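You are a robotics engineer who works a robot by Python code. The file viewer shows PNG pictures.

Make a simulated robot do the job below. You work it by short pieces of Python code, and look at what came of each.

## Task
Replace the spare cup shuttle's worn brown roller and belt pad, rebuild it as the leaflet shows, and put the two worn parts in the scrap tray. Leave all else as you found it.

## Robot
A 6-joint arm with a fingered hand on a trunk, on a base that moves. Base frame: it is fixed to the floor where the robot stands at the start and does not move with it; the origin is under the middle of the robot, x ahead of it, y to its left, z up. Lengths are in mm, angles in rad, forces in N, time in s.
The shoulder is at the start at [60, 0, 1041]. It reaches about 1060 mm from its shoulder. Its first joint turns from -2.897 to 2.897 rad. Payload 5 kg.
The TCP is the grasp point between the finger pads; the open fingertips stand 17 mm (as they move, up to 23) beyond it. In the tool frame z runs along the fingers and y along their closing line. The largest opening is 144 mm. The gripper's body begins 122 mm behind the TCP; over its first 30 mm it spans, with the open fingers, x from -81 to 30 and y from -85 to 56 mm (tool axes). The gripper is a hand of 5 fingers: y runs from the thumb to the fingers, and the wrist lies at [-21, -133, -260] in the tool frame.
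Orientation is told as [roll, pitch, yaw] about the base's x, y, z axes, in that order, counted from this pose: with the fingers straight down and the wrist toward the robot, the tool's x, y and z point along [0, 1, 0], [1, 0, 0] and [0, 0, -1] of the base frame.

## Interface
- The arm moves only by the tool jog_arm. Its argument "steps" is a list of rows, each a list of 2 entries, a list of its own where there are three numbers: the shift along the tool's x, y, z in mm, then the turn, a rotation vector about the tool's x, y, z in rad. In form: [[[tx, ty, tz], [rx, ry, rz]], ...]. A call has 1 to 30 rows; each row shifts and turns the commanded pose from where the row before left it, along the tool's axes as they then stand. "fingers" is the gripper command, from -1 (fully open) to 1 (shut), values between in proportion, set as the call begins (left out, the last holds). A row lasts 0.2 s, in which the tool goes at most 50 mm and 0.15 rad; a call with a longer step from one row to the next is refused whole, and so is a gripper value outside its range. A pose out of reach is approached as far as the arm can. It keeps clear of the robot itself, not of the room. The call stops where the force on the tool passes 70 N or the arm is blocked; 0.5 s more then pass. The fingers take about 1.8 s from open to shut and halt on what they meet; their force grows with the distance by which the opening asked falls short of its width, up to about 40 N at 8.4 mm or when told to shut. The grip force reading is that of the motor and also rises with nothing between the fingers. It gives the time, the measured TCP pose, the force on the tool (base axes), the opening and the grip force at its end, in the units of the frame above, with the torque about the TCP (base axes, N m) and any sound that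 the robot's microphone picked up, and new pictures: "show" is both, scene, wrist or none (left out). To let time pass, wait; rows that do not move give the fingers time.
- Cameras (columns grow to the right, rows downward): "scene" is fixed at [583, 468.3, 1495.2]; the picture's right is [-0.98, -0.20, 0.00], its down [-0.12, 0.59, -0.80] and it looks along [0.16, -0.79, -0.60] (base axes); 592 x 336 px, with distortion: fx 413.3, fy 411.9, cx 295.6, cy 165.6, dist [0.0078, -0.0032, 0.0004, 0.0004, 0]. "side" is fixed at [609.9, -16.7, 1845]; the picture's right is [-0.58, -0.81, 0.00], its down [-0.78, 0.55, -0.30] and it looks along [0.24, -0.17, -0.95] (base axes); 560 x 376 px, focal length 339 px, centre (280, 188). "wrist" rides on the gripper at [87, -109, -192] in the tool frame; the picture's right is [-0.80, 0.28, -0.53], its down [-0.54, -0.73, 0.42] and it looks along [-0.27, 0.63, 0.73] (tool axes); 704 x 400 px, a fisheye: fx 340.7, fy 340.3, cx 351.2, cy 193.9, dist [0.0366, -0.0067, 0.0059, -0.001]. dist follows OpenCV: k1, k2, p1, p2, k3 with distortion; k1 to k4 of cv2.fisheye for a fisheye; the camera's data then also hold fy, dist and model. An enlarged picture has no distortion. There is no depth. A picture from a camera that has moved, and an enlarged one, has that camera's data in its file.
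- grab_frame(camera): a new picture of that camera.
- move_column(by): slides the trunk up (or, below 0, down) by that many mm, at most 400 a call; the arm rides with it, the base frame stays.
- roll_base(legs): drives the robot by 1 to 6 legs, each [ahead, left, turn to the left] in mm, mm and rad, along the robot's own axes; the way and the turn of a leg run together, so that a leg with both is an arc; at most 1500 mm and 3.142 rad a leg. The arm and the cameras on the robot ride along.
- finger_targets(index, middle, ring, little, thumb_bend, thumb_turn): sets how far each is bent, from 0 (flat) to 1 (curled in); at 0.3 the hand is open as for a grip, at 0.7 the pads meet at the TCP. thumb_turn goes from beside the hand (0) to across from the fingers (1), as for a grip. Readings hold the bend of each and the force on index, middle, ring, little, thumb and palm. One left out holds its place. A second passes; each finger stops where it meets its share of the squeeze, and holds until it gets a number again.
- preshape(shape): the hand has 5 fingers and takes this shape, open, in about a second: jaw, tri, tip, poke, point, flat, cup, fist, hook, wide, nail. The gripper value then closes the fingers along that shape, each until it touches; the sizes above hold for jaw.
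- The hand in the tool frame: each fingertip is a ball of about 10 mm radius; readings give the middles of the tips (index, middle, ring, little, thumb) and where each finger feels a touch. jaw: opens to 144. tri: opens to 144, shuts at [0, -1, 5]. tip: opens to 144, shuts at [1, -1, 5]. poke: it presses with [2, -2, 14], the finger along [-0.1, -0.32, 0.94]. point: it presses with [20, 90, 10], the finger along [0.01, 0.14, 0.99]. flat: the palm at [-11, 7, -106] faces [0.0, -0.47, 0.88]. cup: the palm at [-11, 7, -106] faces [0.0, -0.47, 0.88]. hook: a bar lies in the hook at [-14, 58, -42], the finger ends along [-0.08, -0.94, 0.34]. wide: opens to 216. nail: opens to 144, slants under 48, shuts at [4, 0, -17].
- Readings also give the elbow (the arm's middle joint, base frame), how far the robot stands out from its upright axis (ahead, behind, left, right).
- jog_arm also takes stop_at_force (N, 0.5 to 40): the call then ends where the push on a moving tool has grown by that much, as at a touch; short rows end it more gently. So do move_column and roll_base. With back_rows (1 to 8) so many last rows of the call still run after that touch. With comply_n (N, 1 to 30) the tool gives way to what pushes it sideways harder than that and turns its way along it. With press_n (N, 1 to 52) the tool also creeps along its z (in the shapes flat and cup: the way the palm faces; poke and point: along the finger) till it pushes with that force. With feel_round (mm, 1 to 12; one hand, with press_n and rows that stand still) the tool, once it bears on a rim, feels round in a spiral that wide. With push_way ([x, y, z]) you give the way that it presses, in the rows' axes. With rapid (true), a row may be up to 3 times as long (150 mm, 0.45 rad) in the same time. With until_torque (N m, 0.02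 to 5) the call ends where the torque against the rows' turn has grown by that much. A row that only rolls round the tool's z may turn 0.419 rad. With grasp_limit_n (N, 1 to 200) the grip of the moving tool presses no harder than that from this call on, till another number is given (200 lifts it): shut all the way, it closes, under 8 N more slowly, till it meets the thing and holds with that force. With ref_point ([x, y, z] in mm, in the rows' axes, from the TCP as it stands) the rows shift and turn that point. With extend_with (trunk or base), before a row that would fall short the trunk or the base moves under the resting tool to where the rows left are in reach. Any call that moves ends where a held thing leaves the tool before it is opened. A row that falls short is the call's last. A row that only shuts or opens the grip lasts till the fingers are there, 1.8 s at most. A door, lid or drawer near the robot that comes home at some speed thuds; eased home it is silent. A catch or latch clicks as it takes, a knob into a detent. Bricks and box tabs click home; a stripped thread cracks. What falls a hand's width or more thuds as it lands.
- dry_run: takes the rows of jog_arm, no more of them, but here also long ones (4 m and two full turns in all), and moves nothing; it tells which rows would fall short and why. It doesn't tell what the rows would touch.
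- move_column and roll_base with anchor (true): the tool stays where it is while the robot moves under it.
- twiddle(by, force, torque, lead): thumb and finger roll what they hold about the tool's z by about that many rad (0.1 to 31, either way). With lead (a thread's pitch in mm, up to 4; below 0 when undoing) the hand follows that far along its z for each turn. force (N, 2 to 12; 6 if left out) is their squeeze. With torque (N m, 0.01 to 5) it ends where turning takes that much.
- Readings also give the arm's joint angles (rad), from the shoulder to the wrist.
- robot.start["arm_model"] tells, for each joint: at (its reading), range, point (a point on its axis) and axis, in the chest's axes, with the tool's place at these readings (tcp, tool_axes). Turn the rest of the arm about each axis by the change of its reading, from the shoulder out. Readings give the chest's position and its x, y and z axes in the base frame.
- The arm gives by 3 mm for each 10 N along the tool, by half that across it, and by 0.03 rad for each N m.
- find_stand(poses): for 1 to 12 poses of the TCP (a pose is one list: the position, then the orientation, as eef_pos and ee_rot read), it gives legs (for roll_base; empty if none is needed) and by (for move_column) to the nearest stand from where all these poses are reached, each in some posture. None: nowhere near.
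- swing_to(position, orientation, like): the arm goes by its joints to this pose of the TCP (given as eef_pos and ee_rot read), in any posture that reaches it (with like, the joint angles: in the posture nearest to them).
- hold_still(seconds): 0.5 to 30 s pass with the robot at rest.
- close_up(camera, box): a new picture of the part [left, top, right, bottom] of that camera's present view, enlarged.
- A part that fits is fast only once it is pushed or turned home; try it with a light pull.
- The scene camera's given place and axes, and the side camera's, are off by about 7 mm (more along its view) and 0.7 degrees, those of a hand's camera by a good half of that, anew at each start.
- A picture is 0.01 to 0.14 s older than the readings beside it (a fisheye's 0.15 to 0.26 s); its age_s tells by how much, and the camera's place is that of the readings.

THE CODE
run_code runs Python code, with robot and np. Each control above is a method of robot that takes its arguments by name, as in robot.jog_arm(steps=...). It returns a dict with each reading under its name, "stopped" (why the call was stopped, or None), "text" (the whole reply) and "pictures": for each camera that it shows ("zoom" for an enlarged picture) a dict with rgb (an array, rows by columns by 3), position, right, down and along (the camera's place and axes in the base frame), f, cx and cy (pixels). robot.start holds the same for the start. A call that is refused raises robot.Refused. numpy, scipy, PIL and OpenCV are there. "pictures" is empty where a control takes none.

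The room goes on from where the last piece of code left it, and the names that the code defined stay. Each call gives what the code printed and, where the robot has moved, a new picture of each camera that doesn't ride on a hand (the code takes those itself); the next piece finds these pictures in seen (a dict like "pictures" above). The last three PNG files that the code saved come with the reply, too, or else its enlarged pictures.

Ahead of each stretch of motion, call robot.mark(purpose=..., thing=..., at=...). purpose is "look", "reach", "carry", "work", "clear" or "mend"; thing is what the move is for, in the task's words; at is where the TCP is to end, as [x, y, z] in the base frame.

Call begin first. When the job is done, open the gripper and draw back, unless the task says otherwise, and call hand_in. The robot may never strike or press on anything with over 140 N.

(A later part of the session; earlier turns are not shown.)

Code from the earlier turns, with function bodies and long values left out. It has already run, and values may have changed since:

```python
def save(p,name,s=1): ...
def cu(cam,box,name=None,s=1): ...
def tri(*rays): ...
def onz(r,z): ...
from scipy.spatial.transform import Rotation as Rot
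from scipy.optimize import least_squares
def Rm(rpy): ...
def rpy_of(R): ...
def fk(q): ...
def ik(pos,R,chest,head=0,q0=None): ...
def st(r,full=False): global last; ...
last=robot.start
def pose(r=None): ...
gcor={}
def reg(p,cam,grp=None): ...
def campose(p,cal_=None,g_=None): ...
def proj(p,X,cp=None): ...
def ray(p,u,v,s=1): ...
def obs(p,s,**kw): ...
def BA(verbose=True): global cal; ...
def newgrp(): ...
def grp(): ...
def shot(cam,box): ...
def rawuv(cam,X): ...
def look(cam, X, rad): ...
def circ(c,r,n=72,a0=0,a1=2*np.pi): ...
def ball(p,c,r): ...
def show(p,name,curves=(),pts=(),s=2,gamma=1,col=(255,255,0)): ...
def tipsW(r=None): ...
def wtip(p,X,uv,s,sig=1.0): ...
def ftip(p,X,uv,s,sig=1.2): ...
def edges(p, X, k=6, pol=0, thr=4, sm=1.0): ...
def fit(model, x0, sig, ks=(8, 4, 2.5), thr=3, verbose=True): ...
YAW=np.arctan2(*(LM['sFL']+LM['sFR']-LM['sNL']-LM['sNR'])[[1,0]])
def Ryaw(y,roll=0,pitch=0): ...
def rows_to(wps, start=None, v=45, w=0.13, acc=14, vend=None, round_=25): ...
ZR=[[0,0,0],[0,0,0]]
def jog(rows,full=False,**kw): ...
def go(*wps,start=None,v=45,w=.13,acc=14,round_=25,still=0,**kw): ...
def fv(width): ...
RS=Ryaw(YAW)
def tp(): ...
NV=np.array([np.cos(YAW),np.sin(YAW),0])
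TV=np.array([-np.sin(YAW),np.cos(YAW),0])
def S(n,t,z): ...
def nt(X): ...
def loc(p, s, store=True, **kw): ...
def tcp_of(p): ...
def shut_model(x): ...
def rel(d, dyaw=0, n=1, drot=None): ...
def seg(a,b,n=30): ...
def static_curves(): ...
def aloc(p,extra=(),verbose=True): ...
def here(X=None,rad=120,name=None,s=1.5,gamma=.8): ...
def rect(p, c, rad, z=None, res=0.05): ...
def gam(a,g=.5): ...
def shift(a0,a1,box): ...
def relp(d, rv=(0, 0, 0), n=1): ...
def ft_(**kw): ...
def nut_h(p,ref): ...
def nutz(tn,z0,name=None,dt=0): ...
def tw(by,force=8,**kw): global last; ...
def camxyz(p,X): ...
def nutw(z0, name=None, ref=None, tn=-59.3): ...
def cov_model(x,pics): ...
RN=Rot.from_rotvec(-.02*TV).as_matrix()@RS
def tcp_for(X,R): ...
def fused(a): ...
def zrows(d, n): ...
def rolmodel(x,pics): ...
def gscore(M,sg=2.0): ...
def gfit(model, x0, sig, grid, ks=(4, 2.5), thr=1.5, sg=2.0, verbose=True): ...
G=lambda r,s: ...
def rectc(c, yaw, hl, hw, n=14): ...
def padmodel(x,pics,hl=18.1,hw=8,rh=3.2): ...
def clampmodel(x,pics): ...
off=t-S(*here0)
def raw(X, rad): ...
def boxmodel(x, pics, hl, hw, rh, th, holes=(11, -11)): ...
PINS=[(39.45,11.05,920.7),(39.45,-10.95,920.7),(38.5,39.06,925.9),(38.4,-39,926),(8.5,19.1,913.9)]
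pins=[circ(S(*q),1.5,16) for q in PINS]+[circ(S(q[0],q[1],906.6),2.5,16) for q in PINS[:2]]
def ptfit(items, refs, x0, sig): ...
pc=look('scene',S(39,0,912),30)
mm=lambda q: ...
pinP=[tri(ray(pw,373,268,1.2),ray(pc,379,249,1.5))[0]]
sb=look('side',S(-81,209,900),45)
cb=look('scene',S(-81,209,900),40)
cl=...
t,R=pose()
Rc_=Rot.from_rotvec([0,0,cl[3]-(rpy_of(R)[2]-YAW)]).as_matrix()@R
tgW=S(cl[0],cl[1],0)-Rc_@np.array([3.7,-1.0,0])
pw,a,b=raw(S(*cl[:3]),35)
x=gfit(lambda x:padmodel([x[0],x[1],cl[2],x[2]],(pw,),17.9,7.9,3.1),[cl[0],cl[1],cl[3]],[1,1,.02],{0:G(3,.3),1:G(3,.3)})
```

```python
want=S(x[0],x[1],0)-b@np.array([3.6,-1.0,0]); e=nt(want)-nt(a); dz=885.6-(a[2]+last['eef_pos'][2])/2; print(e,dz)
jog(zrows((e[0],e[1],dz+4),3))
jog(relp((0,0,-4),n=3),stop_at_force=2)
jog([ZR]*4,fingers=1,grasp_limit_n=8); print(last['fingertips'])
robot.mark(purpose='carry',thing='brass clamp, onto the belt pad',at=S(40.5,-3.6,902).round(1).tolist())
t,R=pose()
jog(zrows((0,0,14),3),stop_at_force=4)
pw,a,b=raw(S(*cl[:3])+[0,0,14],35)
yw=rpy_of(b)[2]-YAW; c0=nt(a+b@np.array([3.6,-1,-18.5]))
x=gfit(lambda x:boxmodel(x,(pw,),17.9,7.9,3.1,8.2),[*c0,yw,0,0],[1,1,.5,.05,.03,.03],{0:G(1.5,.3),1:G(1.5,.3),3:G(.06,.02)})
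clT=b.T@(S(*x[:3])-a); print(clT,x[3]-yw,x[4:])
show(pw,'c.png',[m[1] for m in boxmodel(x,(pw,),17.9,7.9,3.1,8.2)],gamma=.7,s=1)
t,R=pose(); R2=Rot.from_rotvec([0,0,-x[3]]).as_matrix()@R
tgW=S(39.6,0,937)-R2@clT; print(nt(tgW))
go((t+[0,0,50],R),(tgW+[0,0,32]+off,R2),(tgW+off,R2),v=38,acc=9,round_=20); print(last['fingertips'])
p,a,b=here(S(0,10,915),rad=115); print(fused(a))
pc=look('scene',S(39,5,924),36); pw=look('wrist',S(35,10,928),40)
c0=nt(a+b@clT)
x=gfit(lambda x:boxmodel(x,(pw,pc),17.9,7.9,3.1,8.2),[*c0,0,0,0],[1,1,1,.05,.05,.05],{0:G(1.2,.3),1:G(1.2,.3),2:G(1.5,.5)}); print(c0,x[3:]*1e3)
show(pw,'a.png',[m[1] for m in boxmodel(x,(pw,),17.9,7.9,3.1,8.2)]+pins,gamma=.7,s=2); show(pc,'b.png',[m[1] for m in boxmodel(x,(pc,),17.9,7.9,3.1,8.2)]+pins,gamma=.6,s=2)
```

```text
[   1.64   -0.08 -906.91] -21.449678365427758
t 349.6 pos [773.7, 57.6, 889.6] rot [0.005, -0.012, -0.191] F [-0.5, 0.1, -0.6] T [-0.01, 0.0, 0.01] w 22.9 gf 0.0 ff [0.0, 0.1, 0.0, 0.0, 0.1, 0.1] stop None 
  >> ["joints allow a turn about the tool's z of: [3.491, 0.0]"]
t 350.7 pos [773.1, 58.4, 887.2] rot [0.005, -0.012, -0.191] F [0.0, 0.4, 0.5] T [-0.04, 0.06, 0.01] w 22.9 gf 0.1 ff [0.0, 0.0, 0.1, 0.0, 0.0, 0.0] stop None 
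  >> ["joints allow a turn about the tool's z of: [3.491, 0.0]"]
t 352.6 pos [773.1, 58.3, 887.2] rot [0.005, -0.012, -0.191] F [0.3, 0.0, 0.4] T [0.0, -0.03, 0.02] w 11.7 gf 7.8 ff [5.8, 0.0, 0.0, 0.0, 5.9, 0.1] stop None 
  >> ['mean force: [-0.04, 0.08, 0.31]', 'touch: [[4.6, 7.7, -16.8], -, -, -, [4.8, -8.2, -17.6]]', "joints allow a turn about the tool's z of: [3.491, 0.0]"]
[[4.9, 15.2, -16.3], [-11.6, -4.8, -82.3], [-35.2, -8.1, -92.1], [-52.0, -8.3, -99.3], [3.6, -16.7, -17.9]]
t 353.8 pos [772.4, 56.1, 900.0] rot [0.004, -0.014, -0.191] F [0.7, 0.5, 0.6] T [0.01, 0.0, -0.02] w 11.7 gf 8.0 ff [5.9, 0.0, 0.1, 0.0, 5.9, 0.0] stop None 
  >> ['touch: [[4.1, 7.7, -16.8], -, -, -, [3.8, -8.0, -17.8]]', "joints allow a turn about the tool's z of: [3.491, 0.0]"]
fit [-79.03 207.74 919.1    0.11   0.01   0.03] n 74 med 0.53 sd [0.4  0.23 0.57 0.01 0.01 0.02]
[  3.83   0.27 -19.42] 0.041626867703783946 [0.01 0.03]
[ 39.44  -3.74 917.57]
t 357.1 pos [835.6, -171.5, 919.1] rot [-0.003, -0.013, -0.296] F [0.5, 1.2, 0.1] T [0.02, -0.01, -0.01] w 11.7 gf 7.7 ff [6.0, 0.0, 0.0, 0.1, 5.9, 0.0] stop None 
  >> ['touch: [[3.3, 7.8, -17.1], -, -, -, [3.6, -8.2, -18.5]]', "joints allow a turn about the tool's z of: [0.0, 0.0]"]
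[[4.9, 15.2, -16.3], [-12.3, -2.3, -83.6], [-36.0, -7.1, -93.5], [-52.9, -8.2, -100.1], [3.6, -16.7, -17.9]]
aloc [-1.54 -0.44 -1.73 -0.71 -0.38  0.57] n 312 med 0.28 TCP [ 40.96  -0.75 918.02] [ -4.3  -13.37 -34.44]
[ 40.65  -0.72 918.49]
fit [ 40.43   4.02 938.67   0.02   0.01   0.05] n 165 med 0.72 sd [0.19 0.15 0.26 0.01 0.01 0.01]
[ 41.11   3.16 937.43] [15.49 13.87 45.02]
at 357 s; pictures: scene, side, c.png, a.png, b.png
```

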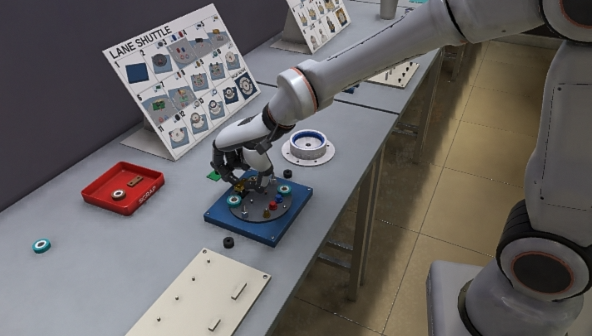

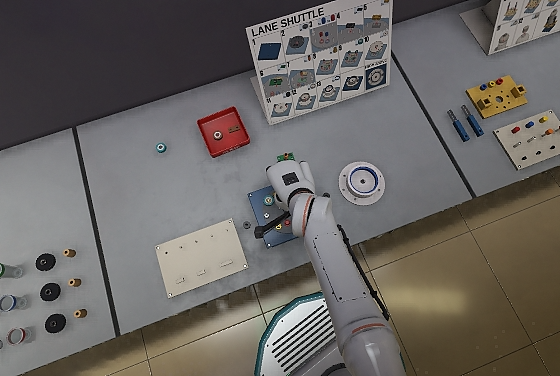

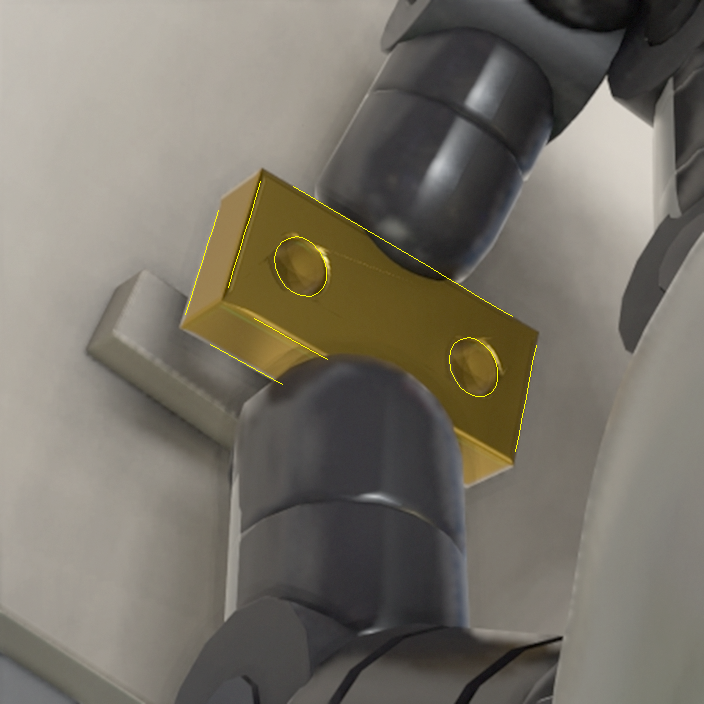

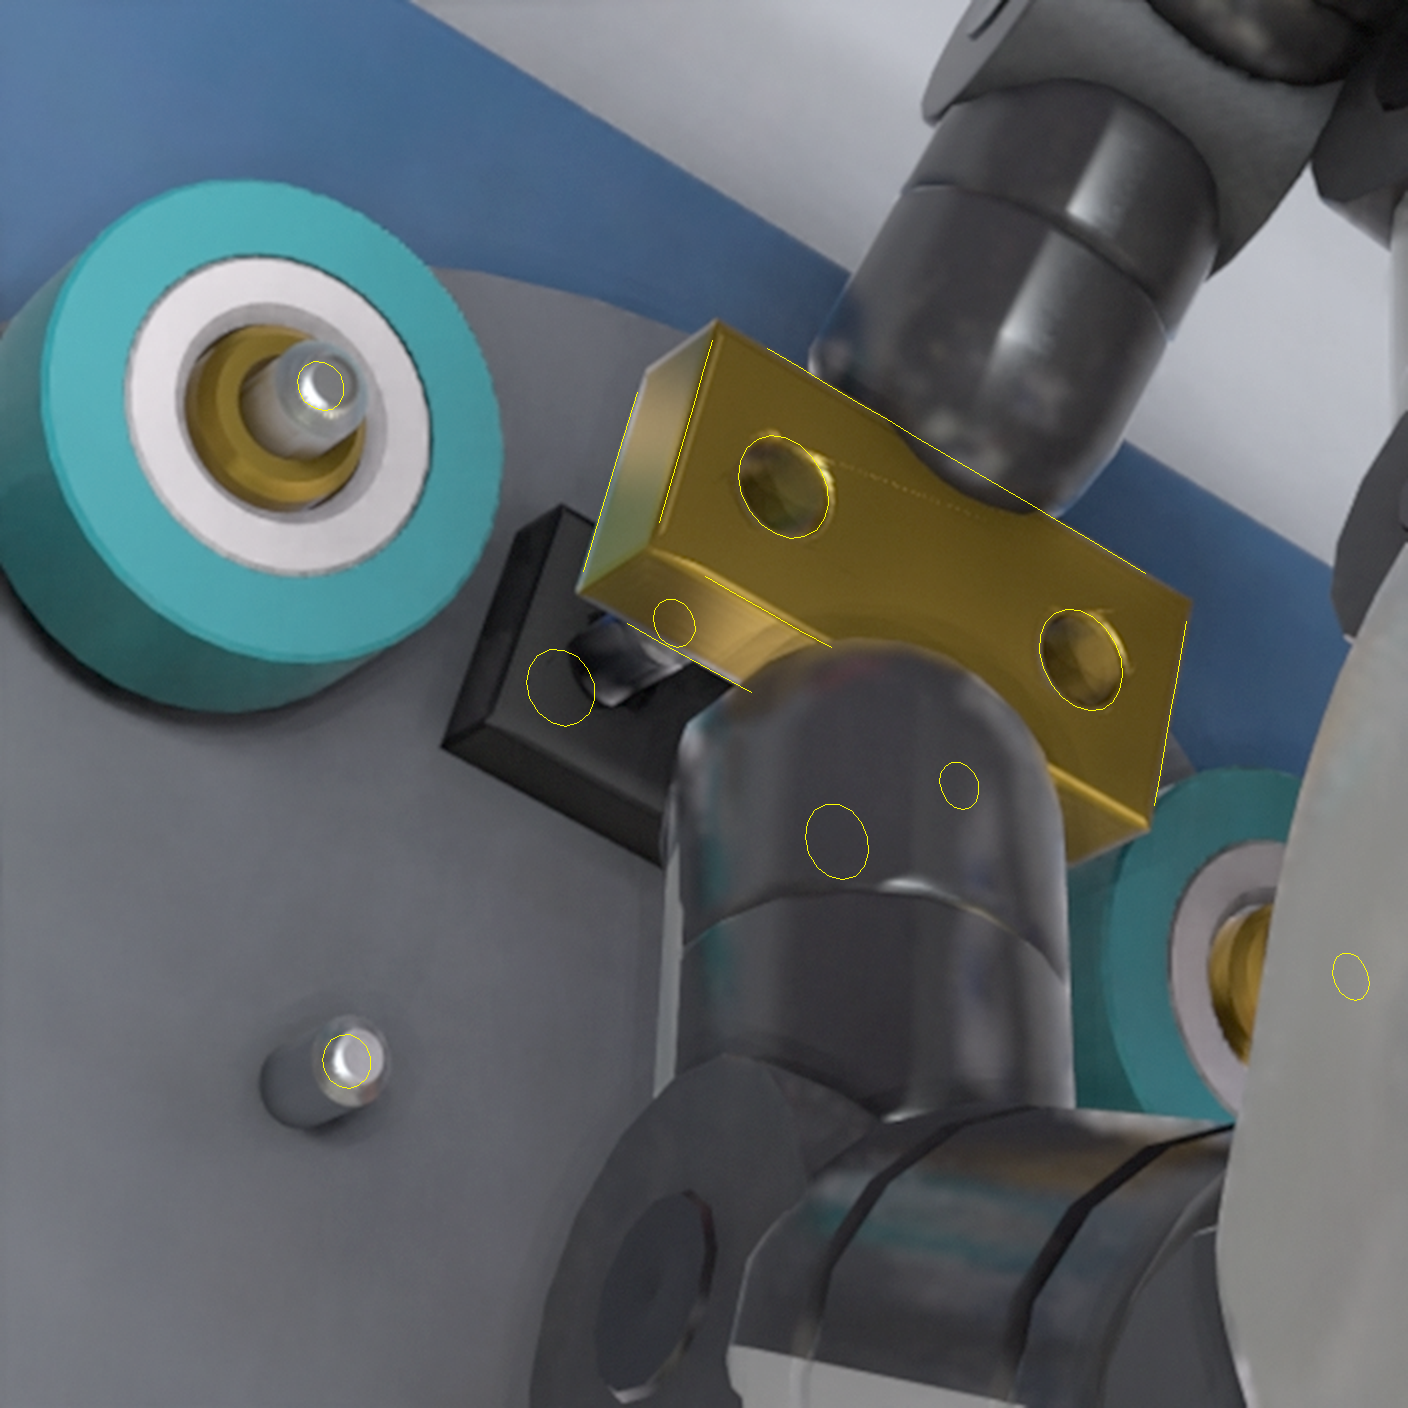

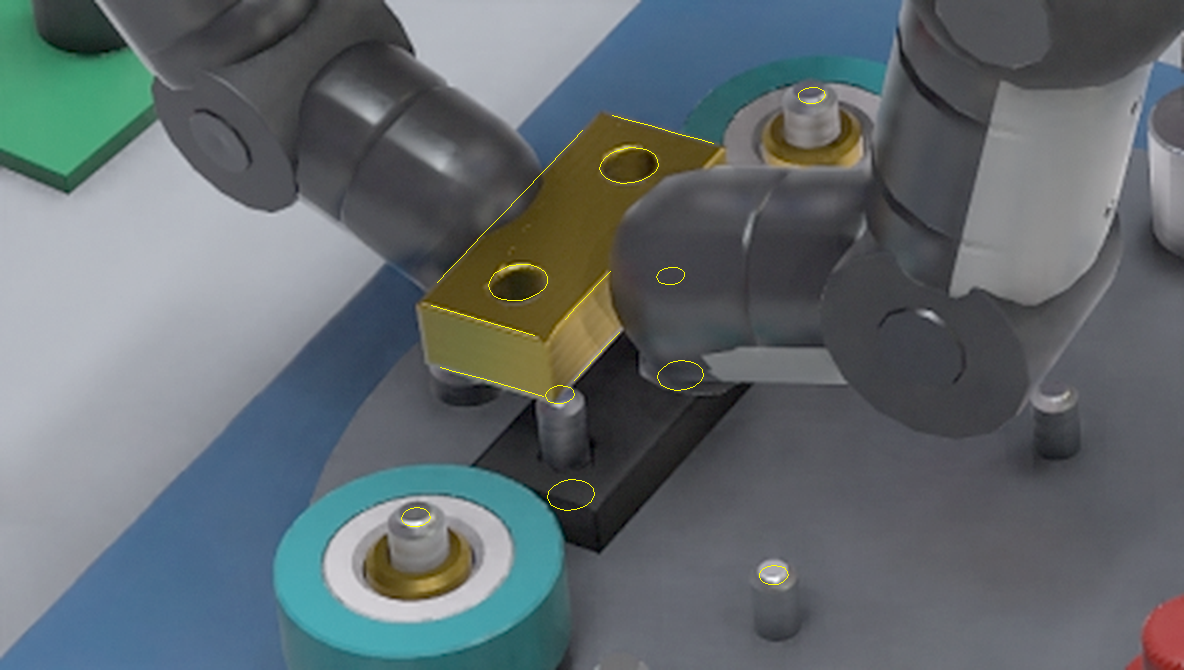

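```python
import inspect
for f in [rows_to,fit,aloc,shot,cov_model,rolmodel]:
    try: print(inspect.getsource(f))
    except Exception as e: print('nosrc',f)
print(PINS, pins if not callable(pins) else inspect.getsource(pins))
p,a,b=here(S(40,0,925),60)
q=look('scene',S(40,0,925),60)
print(nt(a),fused(a))
show(p,'w.png',s=1.5,gamma=.8); show(q,'s.png',s=1.5,gamma=.8)
```

```text
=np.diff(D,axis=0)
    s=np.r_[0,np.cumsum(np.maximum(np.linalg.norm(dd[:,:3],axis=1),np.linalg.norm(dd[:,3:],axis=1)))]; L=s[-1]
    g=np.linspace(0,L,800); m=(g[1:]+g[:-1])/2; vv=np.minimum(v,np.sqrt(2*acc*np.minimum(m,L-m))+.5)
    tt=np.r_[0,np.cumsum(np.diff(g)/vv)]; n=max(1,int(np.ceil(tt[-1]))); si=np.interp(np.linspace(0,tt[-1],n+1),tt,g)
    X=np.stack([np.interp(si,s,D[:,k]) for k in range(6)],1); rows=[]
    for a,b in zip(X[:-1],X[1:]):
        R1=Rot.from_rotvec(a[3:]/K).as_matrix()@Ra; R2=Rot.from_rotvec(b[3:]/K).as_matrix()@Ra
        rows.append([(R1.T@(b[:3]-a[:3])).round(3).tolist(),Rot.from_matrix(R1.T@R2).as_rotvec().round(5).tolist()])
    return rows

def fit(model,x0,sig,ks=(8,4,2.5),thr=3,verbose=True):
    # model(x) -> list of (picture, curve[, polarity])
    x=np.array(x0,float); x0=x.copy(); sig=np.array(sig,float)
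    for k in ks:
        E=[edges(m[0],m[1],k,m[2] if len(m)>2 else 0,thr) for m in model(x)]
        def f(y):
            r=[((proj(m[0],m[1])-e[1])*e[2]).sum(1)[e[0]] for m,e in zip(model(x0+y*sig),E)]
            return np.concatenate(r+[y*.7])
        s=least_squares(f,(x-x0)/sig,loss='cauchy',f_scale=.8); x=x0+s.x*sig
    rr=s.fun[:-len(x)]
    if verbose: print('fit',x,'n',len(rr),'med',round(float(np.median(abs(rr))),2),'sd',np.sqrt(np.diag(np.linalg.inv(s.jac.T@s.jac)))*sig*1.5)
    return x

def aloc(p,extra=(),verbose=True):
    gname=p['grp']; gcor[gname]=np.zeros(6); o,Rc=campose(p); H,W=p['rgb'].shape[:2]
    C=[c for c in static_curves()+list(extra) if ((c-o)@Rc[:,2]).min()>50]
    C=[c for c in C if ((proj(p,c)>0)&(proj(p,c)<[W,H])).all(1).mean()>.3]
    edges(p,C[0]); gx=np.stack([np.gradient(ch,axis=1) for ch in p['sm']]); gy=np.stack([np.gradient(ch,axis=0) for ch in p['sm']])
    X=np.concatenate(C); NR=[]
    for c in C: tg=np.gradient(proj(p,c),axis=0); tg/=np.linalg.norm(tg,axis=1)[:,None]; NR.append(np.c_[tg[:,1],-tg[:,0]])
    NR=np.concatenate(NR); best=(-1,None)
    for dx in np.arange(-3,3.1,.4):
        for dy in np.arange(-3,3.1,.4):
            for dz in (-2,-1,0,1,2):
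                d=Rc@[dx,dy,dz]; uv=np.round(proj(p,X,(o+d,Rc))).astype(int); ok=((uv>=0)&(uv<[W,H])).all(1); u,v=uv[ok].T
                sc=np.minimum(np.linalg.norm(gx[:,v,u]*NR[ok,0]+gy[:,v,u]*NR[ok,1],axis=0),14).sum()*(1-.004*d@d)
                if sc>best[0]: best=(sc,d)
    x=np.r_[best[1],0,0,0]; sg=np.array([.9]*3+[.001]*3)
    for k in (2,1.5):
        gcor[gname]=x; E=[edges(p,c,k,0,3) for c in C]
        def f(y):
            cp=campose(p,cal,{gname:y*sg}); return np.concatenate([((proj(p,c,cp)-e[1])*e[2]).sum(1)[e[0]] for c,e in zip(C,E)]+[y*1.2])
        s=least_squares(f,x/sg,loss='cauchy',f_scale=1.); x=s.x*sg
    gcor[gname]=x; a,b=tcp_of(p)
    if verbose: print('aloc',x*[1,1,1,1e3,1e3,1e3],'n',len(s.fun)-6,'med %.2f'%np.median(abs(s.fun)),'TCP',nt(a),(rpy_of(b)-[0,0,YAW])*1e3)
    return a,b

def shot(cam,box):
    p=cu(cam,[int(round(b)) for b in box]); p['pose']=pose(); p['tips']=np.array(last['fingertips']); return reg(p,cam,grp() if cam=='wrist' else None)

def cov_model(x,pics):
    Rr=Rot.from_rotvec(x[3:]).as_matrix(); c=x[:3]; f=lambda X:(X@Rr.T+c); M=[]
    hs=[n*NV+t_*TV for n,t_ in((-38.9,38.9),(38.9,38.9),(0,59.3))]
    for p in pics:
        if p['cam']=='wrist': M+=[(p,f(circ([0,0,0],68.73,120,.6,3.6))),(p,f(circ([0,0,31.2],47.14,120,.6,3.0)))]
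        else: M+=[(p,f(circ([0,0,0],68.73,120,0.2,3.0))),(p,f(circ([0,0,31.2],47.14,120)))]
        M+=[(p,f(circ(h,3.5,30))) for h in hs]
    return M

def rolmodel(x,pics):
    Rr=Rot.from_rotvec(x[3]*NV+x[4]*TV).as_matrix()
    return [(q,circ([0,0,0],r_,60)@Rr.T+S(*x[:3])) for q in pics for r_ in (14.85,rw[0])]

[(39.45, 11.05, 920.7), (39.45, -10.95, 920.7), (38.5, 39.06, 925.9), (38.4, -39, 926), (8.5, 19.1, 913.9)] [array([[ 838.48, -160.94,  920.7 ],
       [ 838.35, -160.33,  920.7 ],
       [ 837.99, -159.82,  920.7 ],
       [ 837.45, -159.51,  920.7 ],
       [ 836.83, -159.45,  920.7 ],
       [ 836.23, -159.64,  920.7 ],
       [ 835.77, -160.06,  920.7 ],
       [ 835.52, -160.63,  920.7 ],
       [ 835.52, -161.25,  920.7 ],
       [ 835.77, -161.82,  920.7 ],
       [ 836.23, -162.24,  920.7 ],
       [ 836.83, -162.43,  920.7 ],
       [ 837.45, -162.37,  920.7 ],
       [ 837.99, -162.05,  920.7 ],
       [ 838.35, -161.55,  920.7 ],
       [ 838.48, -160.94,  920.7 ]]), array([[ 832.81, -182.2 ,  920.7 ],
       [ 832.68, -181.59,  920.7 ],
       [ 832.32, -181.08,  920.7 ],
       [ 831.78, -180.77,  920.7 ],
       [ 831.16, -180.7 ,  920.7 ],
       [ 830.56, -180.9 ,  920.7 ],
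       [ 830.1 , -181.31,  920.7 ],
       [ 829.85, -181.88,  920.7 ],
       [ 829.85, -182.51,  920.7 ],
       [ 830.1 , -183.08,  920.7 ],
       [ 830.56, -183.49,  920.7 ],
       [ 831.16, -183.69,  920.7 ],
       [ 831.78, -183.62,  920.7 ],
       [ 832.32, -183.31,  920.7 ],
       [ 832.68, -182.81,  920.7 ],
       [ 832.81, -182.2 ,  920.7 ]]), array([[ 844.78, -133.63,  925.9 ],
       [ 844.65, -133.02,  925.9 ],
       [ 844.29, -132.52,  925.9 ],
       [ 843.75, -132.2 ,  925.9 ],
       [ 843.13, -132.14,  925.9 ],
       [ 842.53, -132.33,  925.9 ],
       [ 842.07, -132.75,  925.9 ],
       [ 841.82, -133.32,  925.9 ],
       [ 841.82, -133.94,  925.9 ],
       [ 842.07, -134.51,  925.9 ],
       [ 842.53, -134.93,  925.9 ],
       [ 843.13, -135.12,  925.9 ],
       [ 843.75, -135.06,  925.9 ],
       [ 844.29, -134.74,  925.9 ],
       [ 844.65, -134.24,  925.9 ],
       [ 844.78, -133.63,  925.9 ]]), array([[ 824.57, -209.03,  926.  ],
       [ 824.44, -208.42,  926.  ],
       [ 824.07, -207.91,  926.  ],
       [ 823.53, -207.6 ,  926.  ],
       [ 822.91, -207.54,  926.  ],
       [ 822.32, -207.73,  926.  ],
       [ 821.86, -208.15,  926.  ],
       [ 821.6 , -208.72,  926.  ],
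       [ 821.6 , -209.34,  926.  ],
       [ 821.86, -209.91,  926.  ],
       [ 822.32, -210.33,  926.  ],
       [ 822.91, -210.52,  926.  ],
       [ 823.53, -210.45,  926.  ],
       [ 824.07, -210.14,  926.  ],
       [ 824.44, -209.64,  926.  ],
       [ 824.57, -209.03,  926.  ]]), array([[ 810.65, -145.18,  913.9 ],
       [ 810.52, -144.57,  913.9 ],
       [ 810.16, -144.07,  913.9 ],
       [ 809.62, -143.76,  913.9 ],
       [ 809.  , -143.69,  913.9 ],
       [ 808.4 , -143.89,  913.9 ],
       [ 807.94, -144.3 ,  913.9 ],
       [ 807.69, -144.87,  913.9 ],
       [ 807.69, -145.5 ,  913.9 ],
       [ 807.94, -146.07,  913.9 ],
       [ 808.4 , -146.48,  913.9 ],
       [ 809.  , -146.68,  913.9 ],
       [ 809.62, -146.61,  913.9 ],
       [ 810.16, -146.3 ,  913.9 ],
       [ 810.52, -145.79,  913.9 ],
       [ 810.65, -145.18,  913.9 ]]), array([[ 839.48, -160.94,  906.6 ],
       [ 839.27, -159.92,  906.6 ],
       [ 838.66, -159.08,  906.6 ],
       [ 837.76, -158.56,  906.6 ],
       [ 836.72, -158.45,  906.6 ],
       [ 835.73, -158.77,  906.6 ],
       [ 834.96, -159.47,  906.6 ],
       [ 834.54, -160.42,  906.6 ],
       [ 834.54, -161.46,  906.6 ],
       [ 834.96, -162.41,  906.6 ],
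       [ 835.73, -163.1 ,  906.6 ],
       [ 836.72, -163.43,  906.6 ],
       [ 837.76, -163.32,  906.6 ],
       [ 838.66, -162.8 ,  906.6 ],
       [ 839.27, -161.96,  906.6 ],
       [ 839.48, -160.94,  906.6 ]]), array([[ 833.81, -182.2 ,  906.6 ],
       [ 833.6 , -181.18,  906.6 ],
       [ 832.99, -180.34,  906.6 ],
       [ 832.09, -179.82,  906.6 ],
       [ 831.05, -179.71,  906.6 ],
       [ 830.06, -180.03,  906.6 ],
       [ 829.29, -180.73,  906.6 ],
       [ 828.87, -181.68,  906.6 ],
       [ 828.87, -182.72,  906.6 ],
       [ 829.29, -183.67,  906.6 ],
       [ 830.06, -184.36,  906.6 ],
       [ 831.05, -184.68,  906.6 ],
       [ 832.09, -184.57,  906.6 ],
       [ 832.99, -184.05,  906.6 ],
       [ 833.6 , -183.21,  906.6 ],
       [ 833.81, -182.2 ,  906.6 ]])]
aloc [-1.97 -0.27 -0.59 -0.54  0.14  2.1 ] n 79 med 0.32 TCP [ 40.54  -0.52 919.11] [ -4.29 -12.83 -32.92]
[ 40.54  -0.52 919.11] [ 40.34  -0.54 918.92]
at 357 s; pictures: w.png, s.png
```

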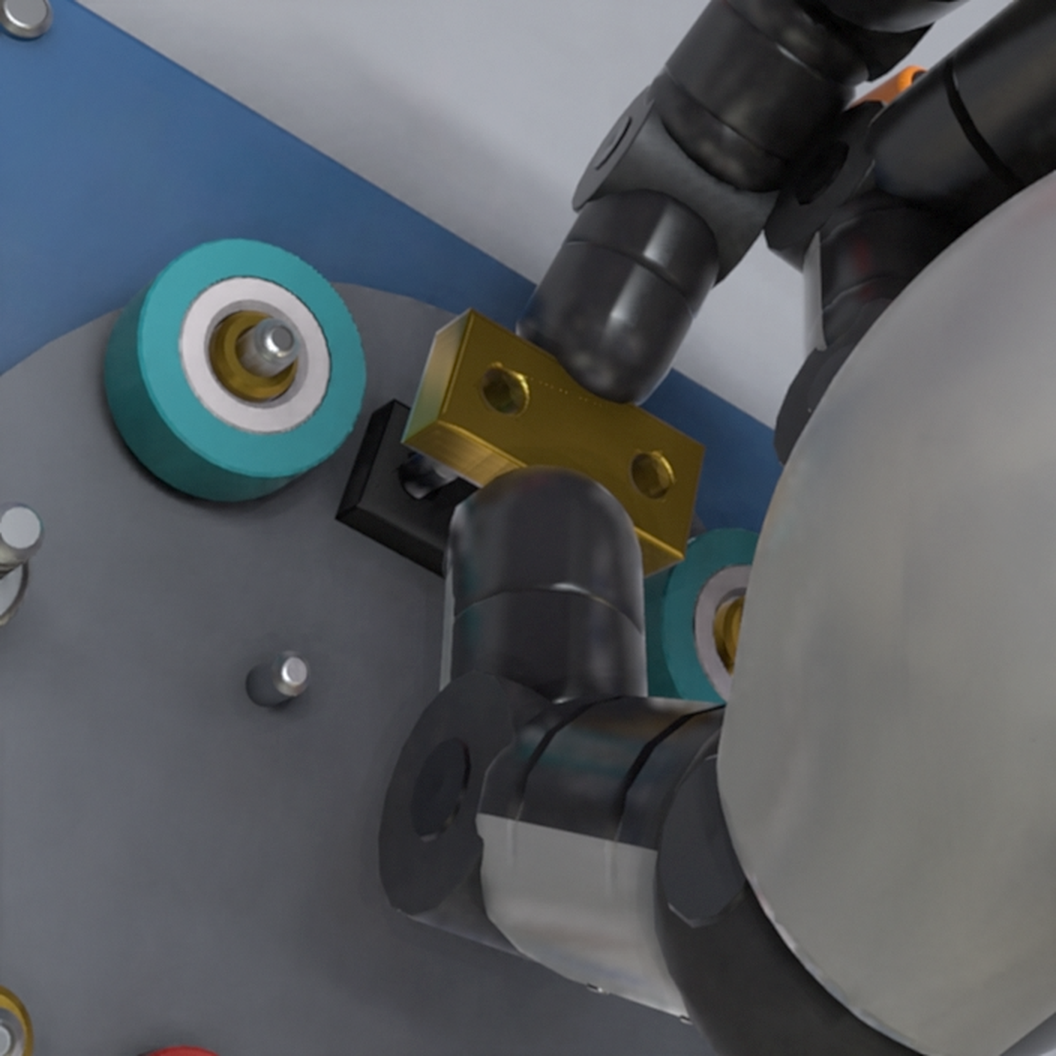

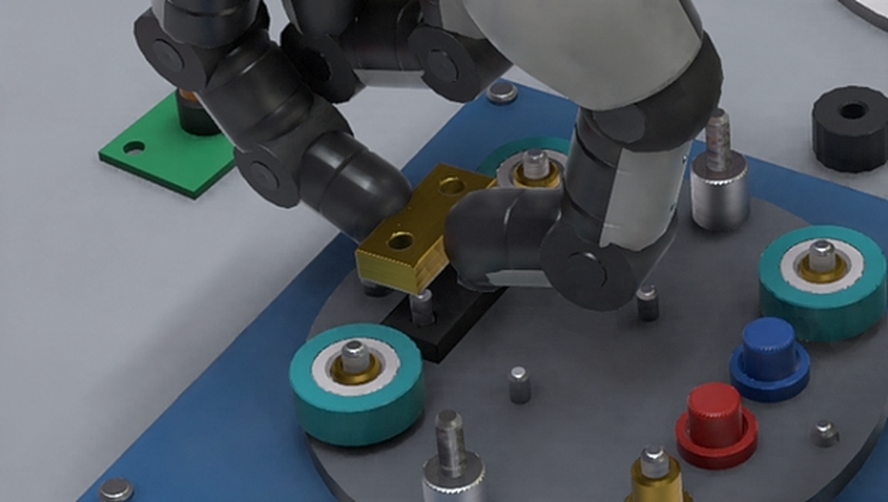

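```python
xc=fit(lambda x:boxmodel(x,[p,q],17.9,7.9,2.6,8.2),[40.43,4.02,938.67,.015,.014,.045],[1,1,1,.03,.03,.03],ks=(3,2.5),thr=1.5)
robot.mark(purpose='carry',thing='brass clamp',at=S(40,-4.6,903).tolist())
t0,R0=pose()
cl=R0.T@(S(*xc[:3])-[0,0,4]-a)
print('clamp mid in tool',cl)
rows=relp((39.5+.1-(xc[0]-.18),-0.05-xc[1],-7.5),(-.008,-.025,-.015),n=3)
r=jog(rows,ref_point=cl.round(2).tolist())
p,a,b=here(S(40,0,925),60); q=look('scene',S(40,0,925),60)
xc=gfit(lambda x:boxmodel(x,[p,q],17.9,7.9,2.6,8.2),[39.7,0,931.2,0,.006,.02],[1,1,1,.03,.03,.03],{0:np.arange(-2,2.1,.5),1:np.arange(-2,2.1,.5),2:np.arange(-2,2.1,1)})
show(p,'w.png',[c for k,c in boxmodel(xc,[p],17.9,7.9,2.6,8.2)]+pins[:5],s=1.5,gamma=.8); show(q,'s.png',[c for k,c in boxmodel(xc,[q],17.9,7.9,2.6,8.2)]+pins[:5],s=1.5,gamma=.8)
print(fused(a))
```

```text
fit [ 40.78   3.73 938.31   0.    -0.01   0.03] n 165 med 0.41 sd [0.2  0.18 0.3  0.01 0.01 0.02]
clamp mid in tool [  4.21   0.29 -15.22]
t 358.0 pos [836.0, -175.7, 911.1] rot [0.001, -0.037, -0.316] F [-0.1, 0.4, -1.0] T [0.03, 0.03, 0.0] w 10.2 gf 8.5 ff [6.4, 0.1, 0.1, 0.1, 6.4, 0.0] stop None 
  >> ['touch: [[4.8, 7.8, -15.4], -, -, -, [4.3, -9.3, -17.1]]', "joints allow a turn about the tool's z of: [0.0, 0.0]"]
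aloc [-1.14  1.62 -0.16 -7.04  0.55  6.56] n 70 med 0.26 TCP [ 41.09  -4.15 912.34] [ -8.25 -22.98 242.92]
fit [ 41.31  -0.75 929.02  -0.01  -0.    -0.06] n 159 med 0.64 sd [0.28 0.3  0.4  0.01 0.01 0.02]
[ 41.12  -4.26 911.42]
at 358 s; pictures: scene, side, w.png, s.png
```

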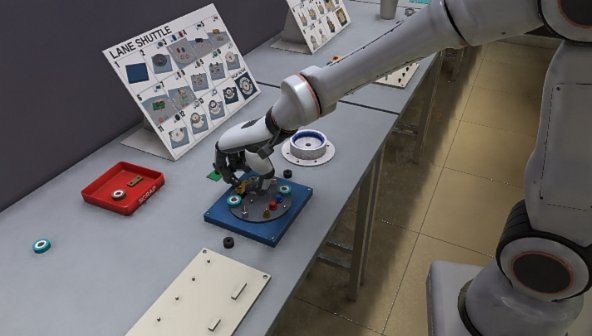

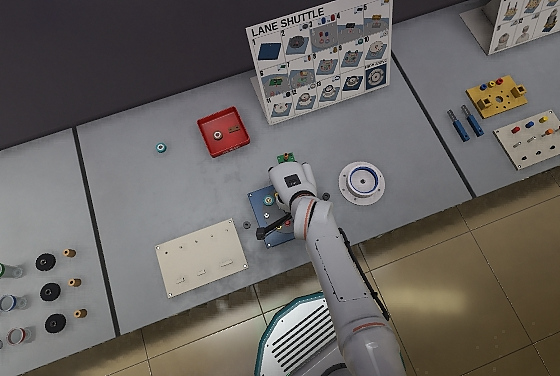

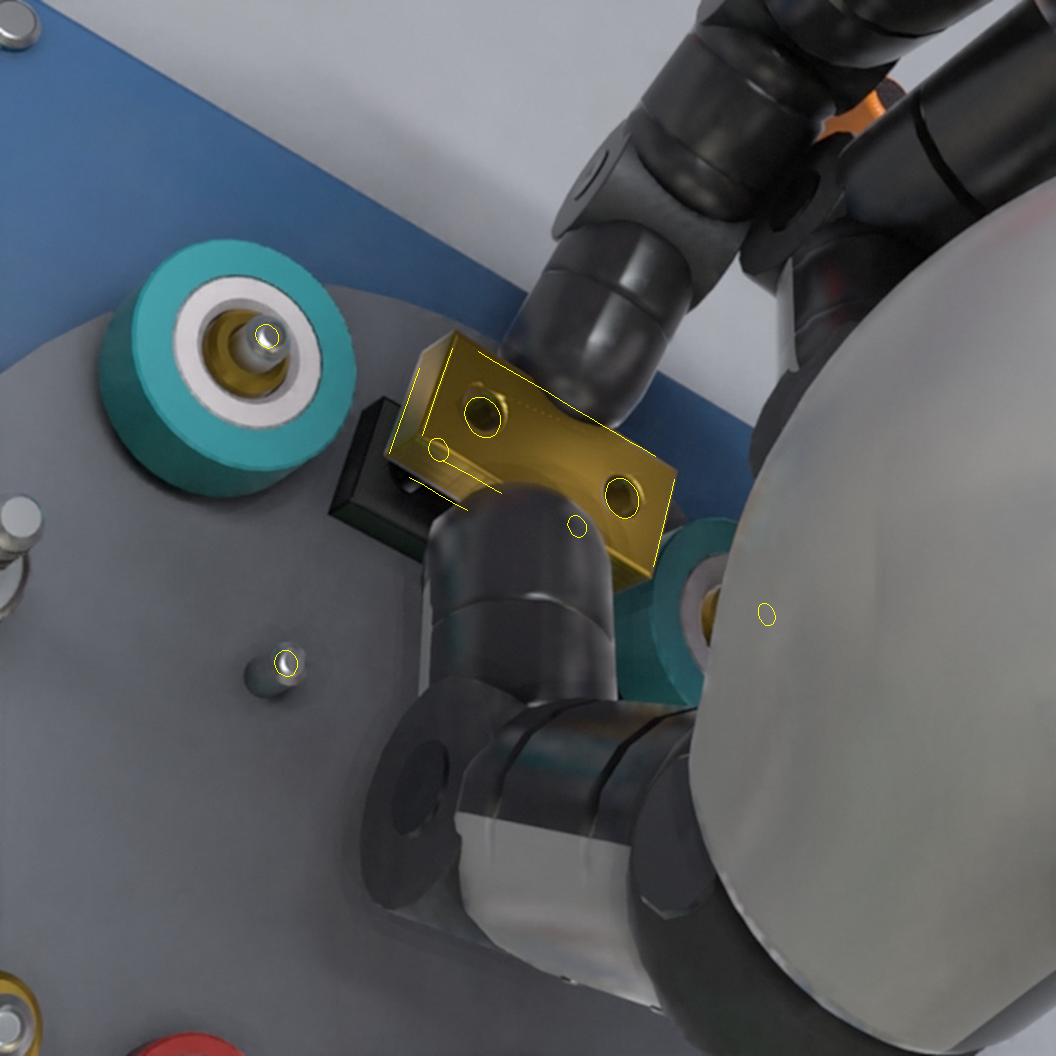

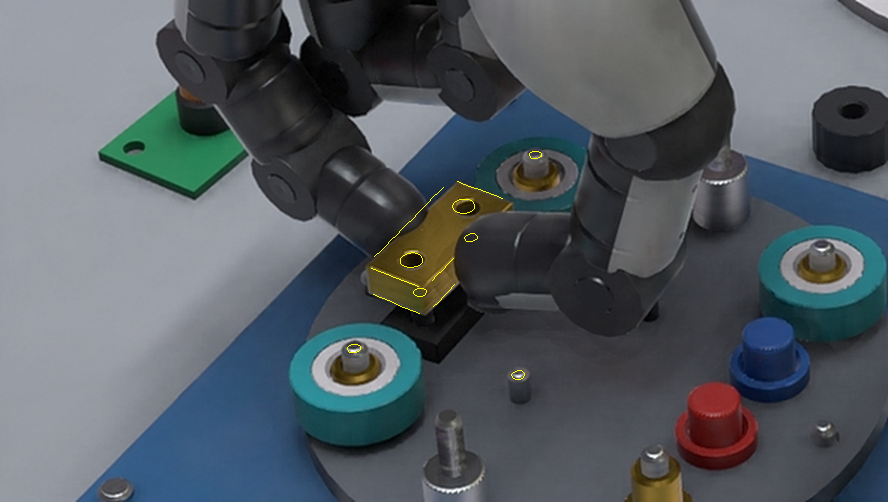

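```python
import types
G_=set()
for k,v in list(globals().items()):
    if isinstance(v,types.FunctionType) and v.__globals__ is globals():
        def names(c):
            s=set(c.co_names)
            for k2 in c.co_consts:
                if isinstance(k2,types.CodeType): s|=names(k2)
            return s
        G_|={n for n in names(v.__code__) if n in globals() and not isinstance(globals()[n],(types.FunctionType,types.ModuleType))}
print(sorted(G_))
```

```text
['AM', 'BASEP', 'CAMS', 'EXTRA', 'GN', 'LEVEL', 'LM', 'MP', 'MR', 'MS', 'NV', 'OBS', 'PIN', 'R0', 'Rot', 'SCR', 'T', 'TV', 'W4', 'XC', 'YAW', 'ZR', 'cal', 'g', 'g2', 'g3', 'gcor', 'last', 'pa', 'robot', 'rw', 'sC', 'x']
at 358 s; pictures: none, as the robot has not moved
```

```python
R0=np.array([[0,1,0],[1,0,0],[0,0,-1]],float)
print(rpy_of(RS),rpy_of(RN))
newgrp()
p,a,b=here(S(40,0,925),60); q=look('scene',S(40,0,925),60)
xc=gfit(lambda x:boxmodel(x,[p,q],17.9,7.9,2.6,8.2),[41,-.7,930,0,.0,.0],[1,1,1,.03,.03,.04],{0:np.arange(-2,2.1,.5),1:np.arange(-2,2.1,.5),2:np.arange(-2,2.1,.5)})
print(fused(a))
p2=look('wrist',S(40,0,925),30); q2=look('scene',S(40,0,925),30)
show(p2,'w.png',[c for k,c in boxmodel(xc,[p2],17.9,7.9,2.6,8.2)]+pins[:5],s=1.5,gamma=.7); show(q2,'s.png',[c for k,c in boxmodel(xc,[q2],17.9,7.9,2.6,8.2)]+pins[:5],s=1.5,gamma=.7)
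```

```text
[ 0.    0.   -0.26] [-0.   -0.02 -0.26]
aloc [-1.48  0.13  0.3  -0.46  0.07 10.15] n 77 med 0.27 TCP [ 41.25  -4.06 912.05] [  2.22 -35.79 -49.79]
fit [ 40.38   0.5  930.36  -0.02  -0.01  -0.04] n 158 med 0.7 sd [0.26 0.25 0.36 0.01 0.01 0.02]
[ 41.24  -4.19 911.3 ]
at 358 s; pictures: w.png, s.png
```

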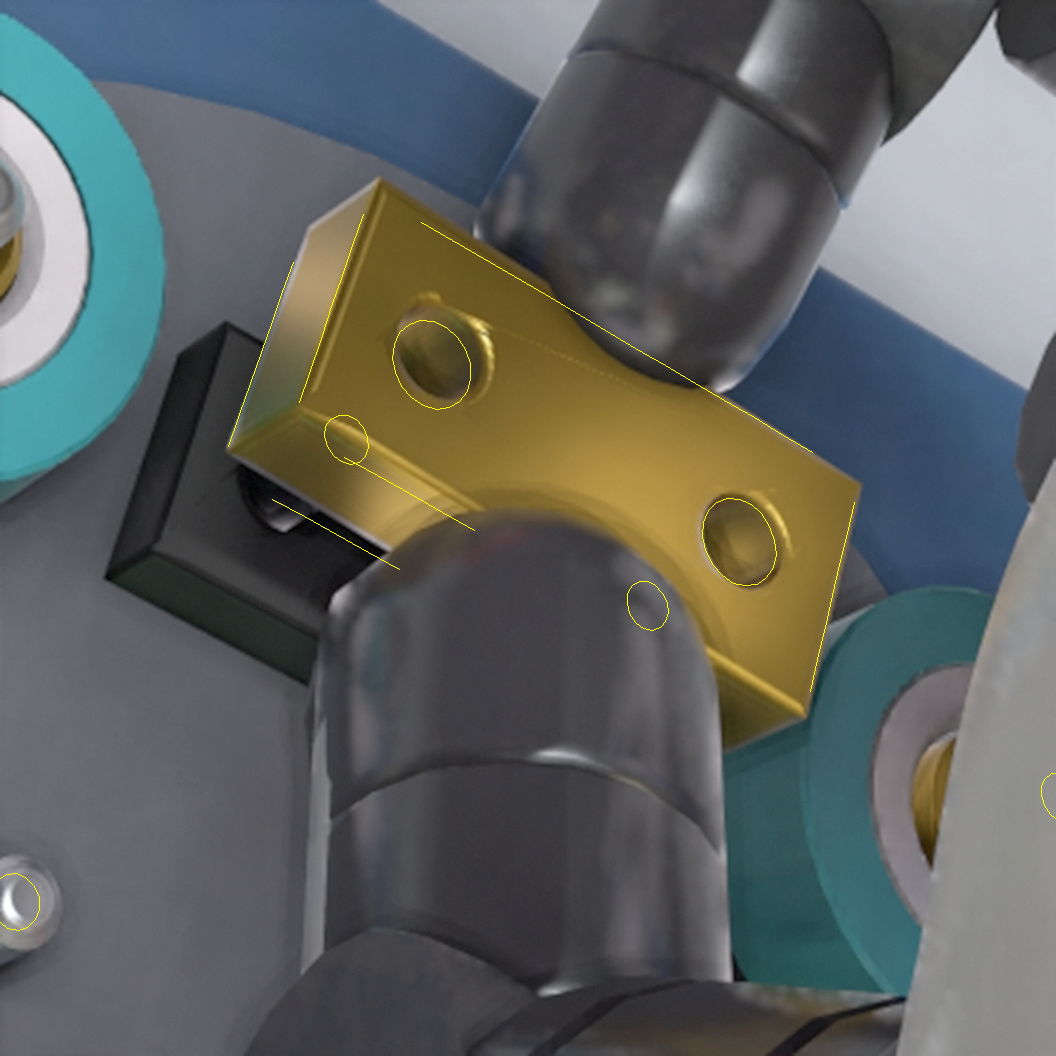

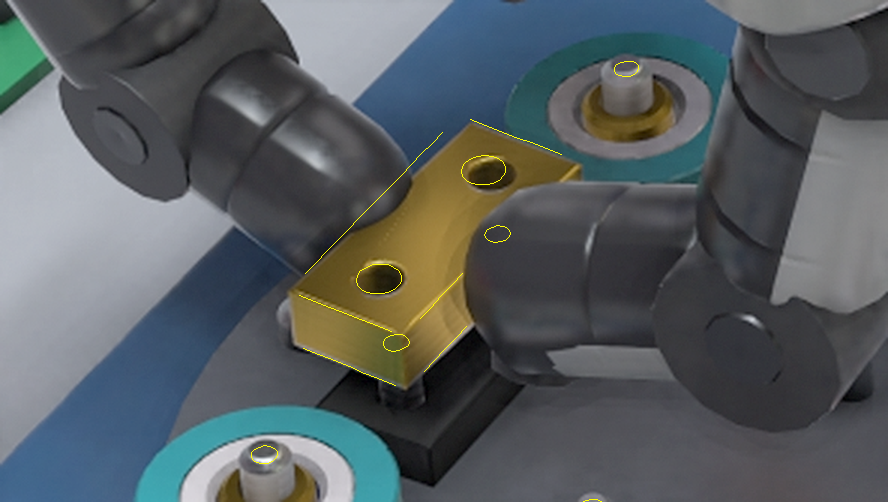

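```python
def cornerfit(obs,x0,dims,free=.3):
    # obs: (pic, (sn,st,sz) or ('h',st), (u,v) at scale 1.5)
    def pts(x):
        Rr=Rot.from_rotvec(x[4]*NV+x[5]*TV+np.array([0,0,x[3]])).as_matrix(); c=S(*x[:3]); hw,hl,th=x[6:9]; out=[]
        for pic,k,uv in obs:
            L=np.array([0,k[1]*11,0.]) if k[0]=='h' else np.array([k[0]*hw,k[1]*hl,-k[2]*th])
            out.append(c+Rr@(L[0]*NV+L[1]*TV+np.array([0,0,L[2]])))
        return out
    def f(x):
        return np.concatenate([((proj(o[0],X)[0]+.5)*1.5-.5-np.array(o[2]))/3 for o,X in zip(obs,pts(x))]+[(x[6:9]-dims)/free])
    s=least_squares(f,np.r_[x0,dims],loss='soft_l1'); print(np.round(s.x,3),'res',np.round(s.fun*3,0)); return s.x
ob=[(p2,(1,1,0),(381,180)),(p2,(-1,1,0),(300,405)),(p2,(1,-1,0),(861,485)),(p2,(-1,-1,0),(805,714)),(p2,(-1,1,1),(229,446)),(p2,(1,1,1),(309,231)),(p2,('h',1),(445,353)),(p2,('h',-1),(745,537)),
    (q2,(1,1,0),(290,292)),(q2,(-1,1,0),(404,337)),(q2,(1,-1,0),(473,122)),(q2,(-1,-1,0),(582,166)),(q2,(1,1,1),(293,346)),(q2,(-1,1,1),(406,388)),(q2,('h',1),(381,280)),(q2,('h',-1),(488,174))]
xk=cornerfit(ob,[40,0,930,0,0,0],np.array([7.9,17.9,8.2]))
print(gcor[p2['grp']], p2['grp'],p['grp'])
```

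```text
[ 41.54  -0.26 929.39  -0.04   0.01  -0.01   7.81  18.08   8.14] res [  0.   3.   1.   1.  -0.   2.   0.   1.  -2.   5.   0.   1.  -3.   1.  -4.   4.  -9.  -3. -11.  -4. -12.  -3. -11.  -6.  -7.  -3.  -9.  -1.  -8.  -3.  -6.  -2.  -1.
   2.  -1.]
[-1.48  0.13  0.3  -0.    0.    0.01] g125 g125
at 358 s; pictures: none, as the robot has not moved
```

```python
pw,a,b=here(None,120)
show(pw,'w.png',static_curves()+pins,s=1.5,gamma=.7)
qs=look('scene',S(0,0,915),110)
show(qs,'s.png',static_curves()+pins,s=1.5,gamma=.7)
print(pw.get('age_s'),qs.get('age_s'))
```

```text
aloc [-0.68  0.65  0.56 -2.34  3.08  7.26] n 310 med 0.24 TCP [ 41.15  -4.17 912.28] [ -0.51 -33.52 -52.59]
0.174 0.042
at 358 s; pictures: w.png, s.png
```

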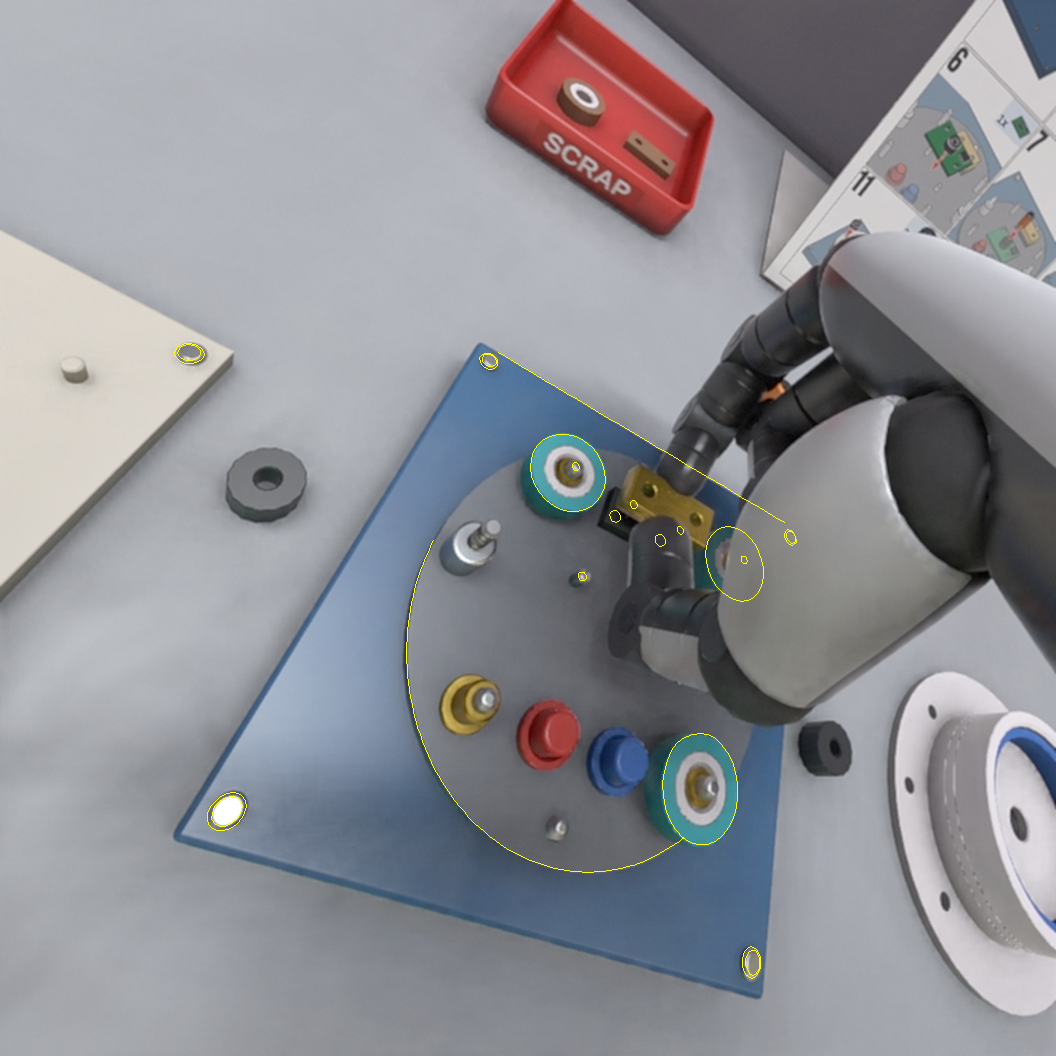

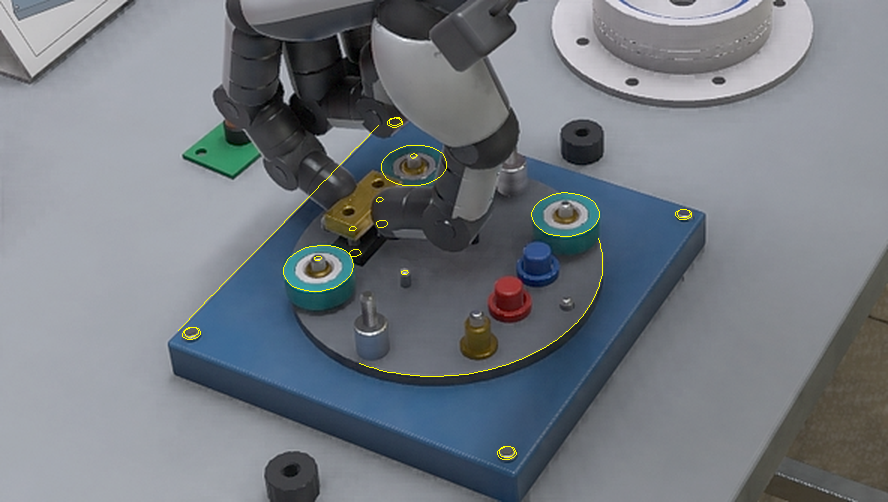

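```python
st(robot.hold_still(seconds=.5)); newgrp(); print(last['fingertips'],last['touch'])
pw,a,b=here(None,120)
p2=look('wrist',S(40,0,925),30); q2=look('scene',S(40,0,925),30)
show(p2,'w.png',[c for k,c in boxmodel(xk[:6],[p2],18,7.85,2.6,8.15)]+pins[:5],s=1.5,gamma=.7); show(q2,'s.png',[c for k,c in boxmodel(xk[:6],[q2],18,7.85,2.6,8.15)]+pins[:5],s=1.5,gamma=.7)
```

```text
t 358.5 pos [835.9, -175.7, 911.2] rot [0.0, -0.037, -0.316] F [-0.2, 0.4, 0.3] T [0.02, 0.03, 0.0] w 10.2 gf 8.2 ff [6.4, 0.1, 0.0, 0.0, 6.3, 0.0] stop None 
[[4.9, 15.2, -16.3], [-12.3, -2.3, -83.6], [-36.0, -7.1, -93.5], [-52.9, -8.2, -100.1], [5.2, -18.7, -16.2]] [[5.5, 7.0, -16.1], None, None, None, [4.4, -8.6, -16.7]]
aloc [-1.02  0.35 -0.84 -0.92  0.14  2.47] n 309 med 0.26 TCP [ 40.89  -4.71 911.02] [  1.1  -35.95 -57.47]
at 359 s; pictures: scene, side, w.png, s.png
```

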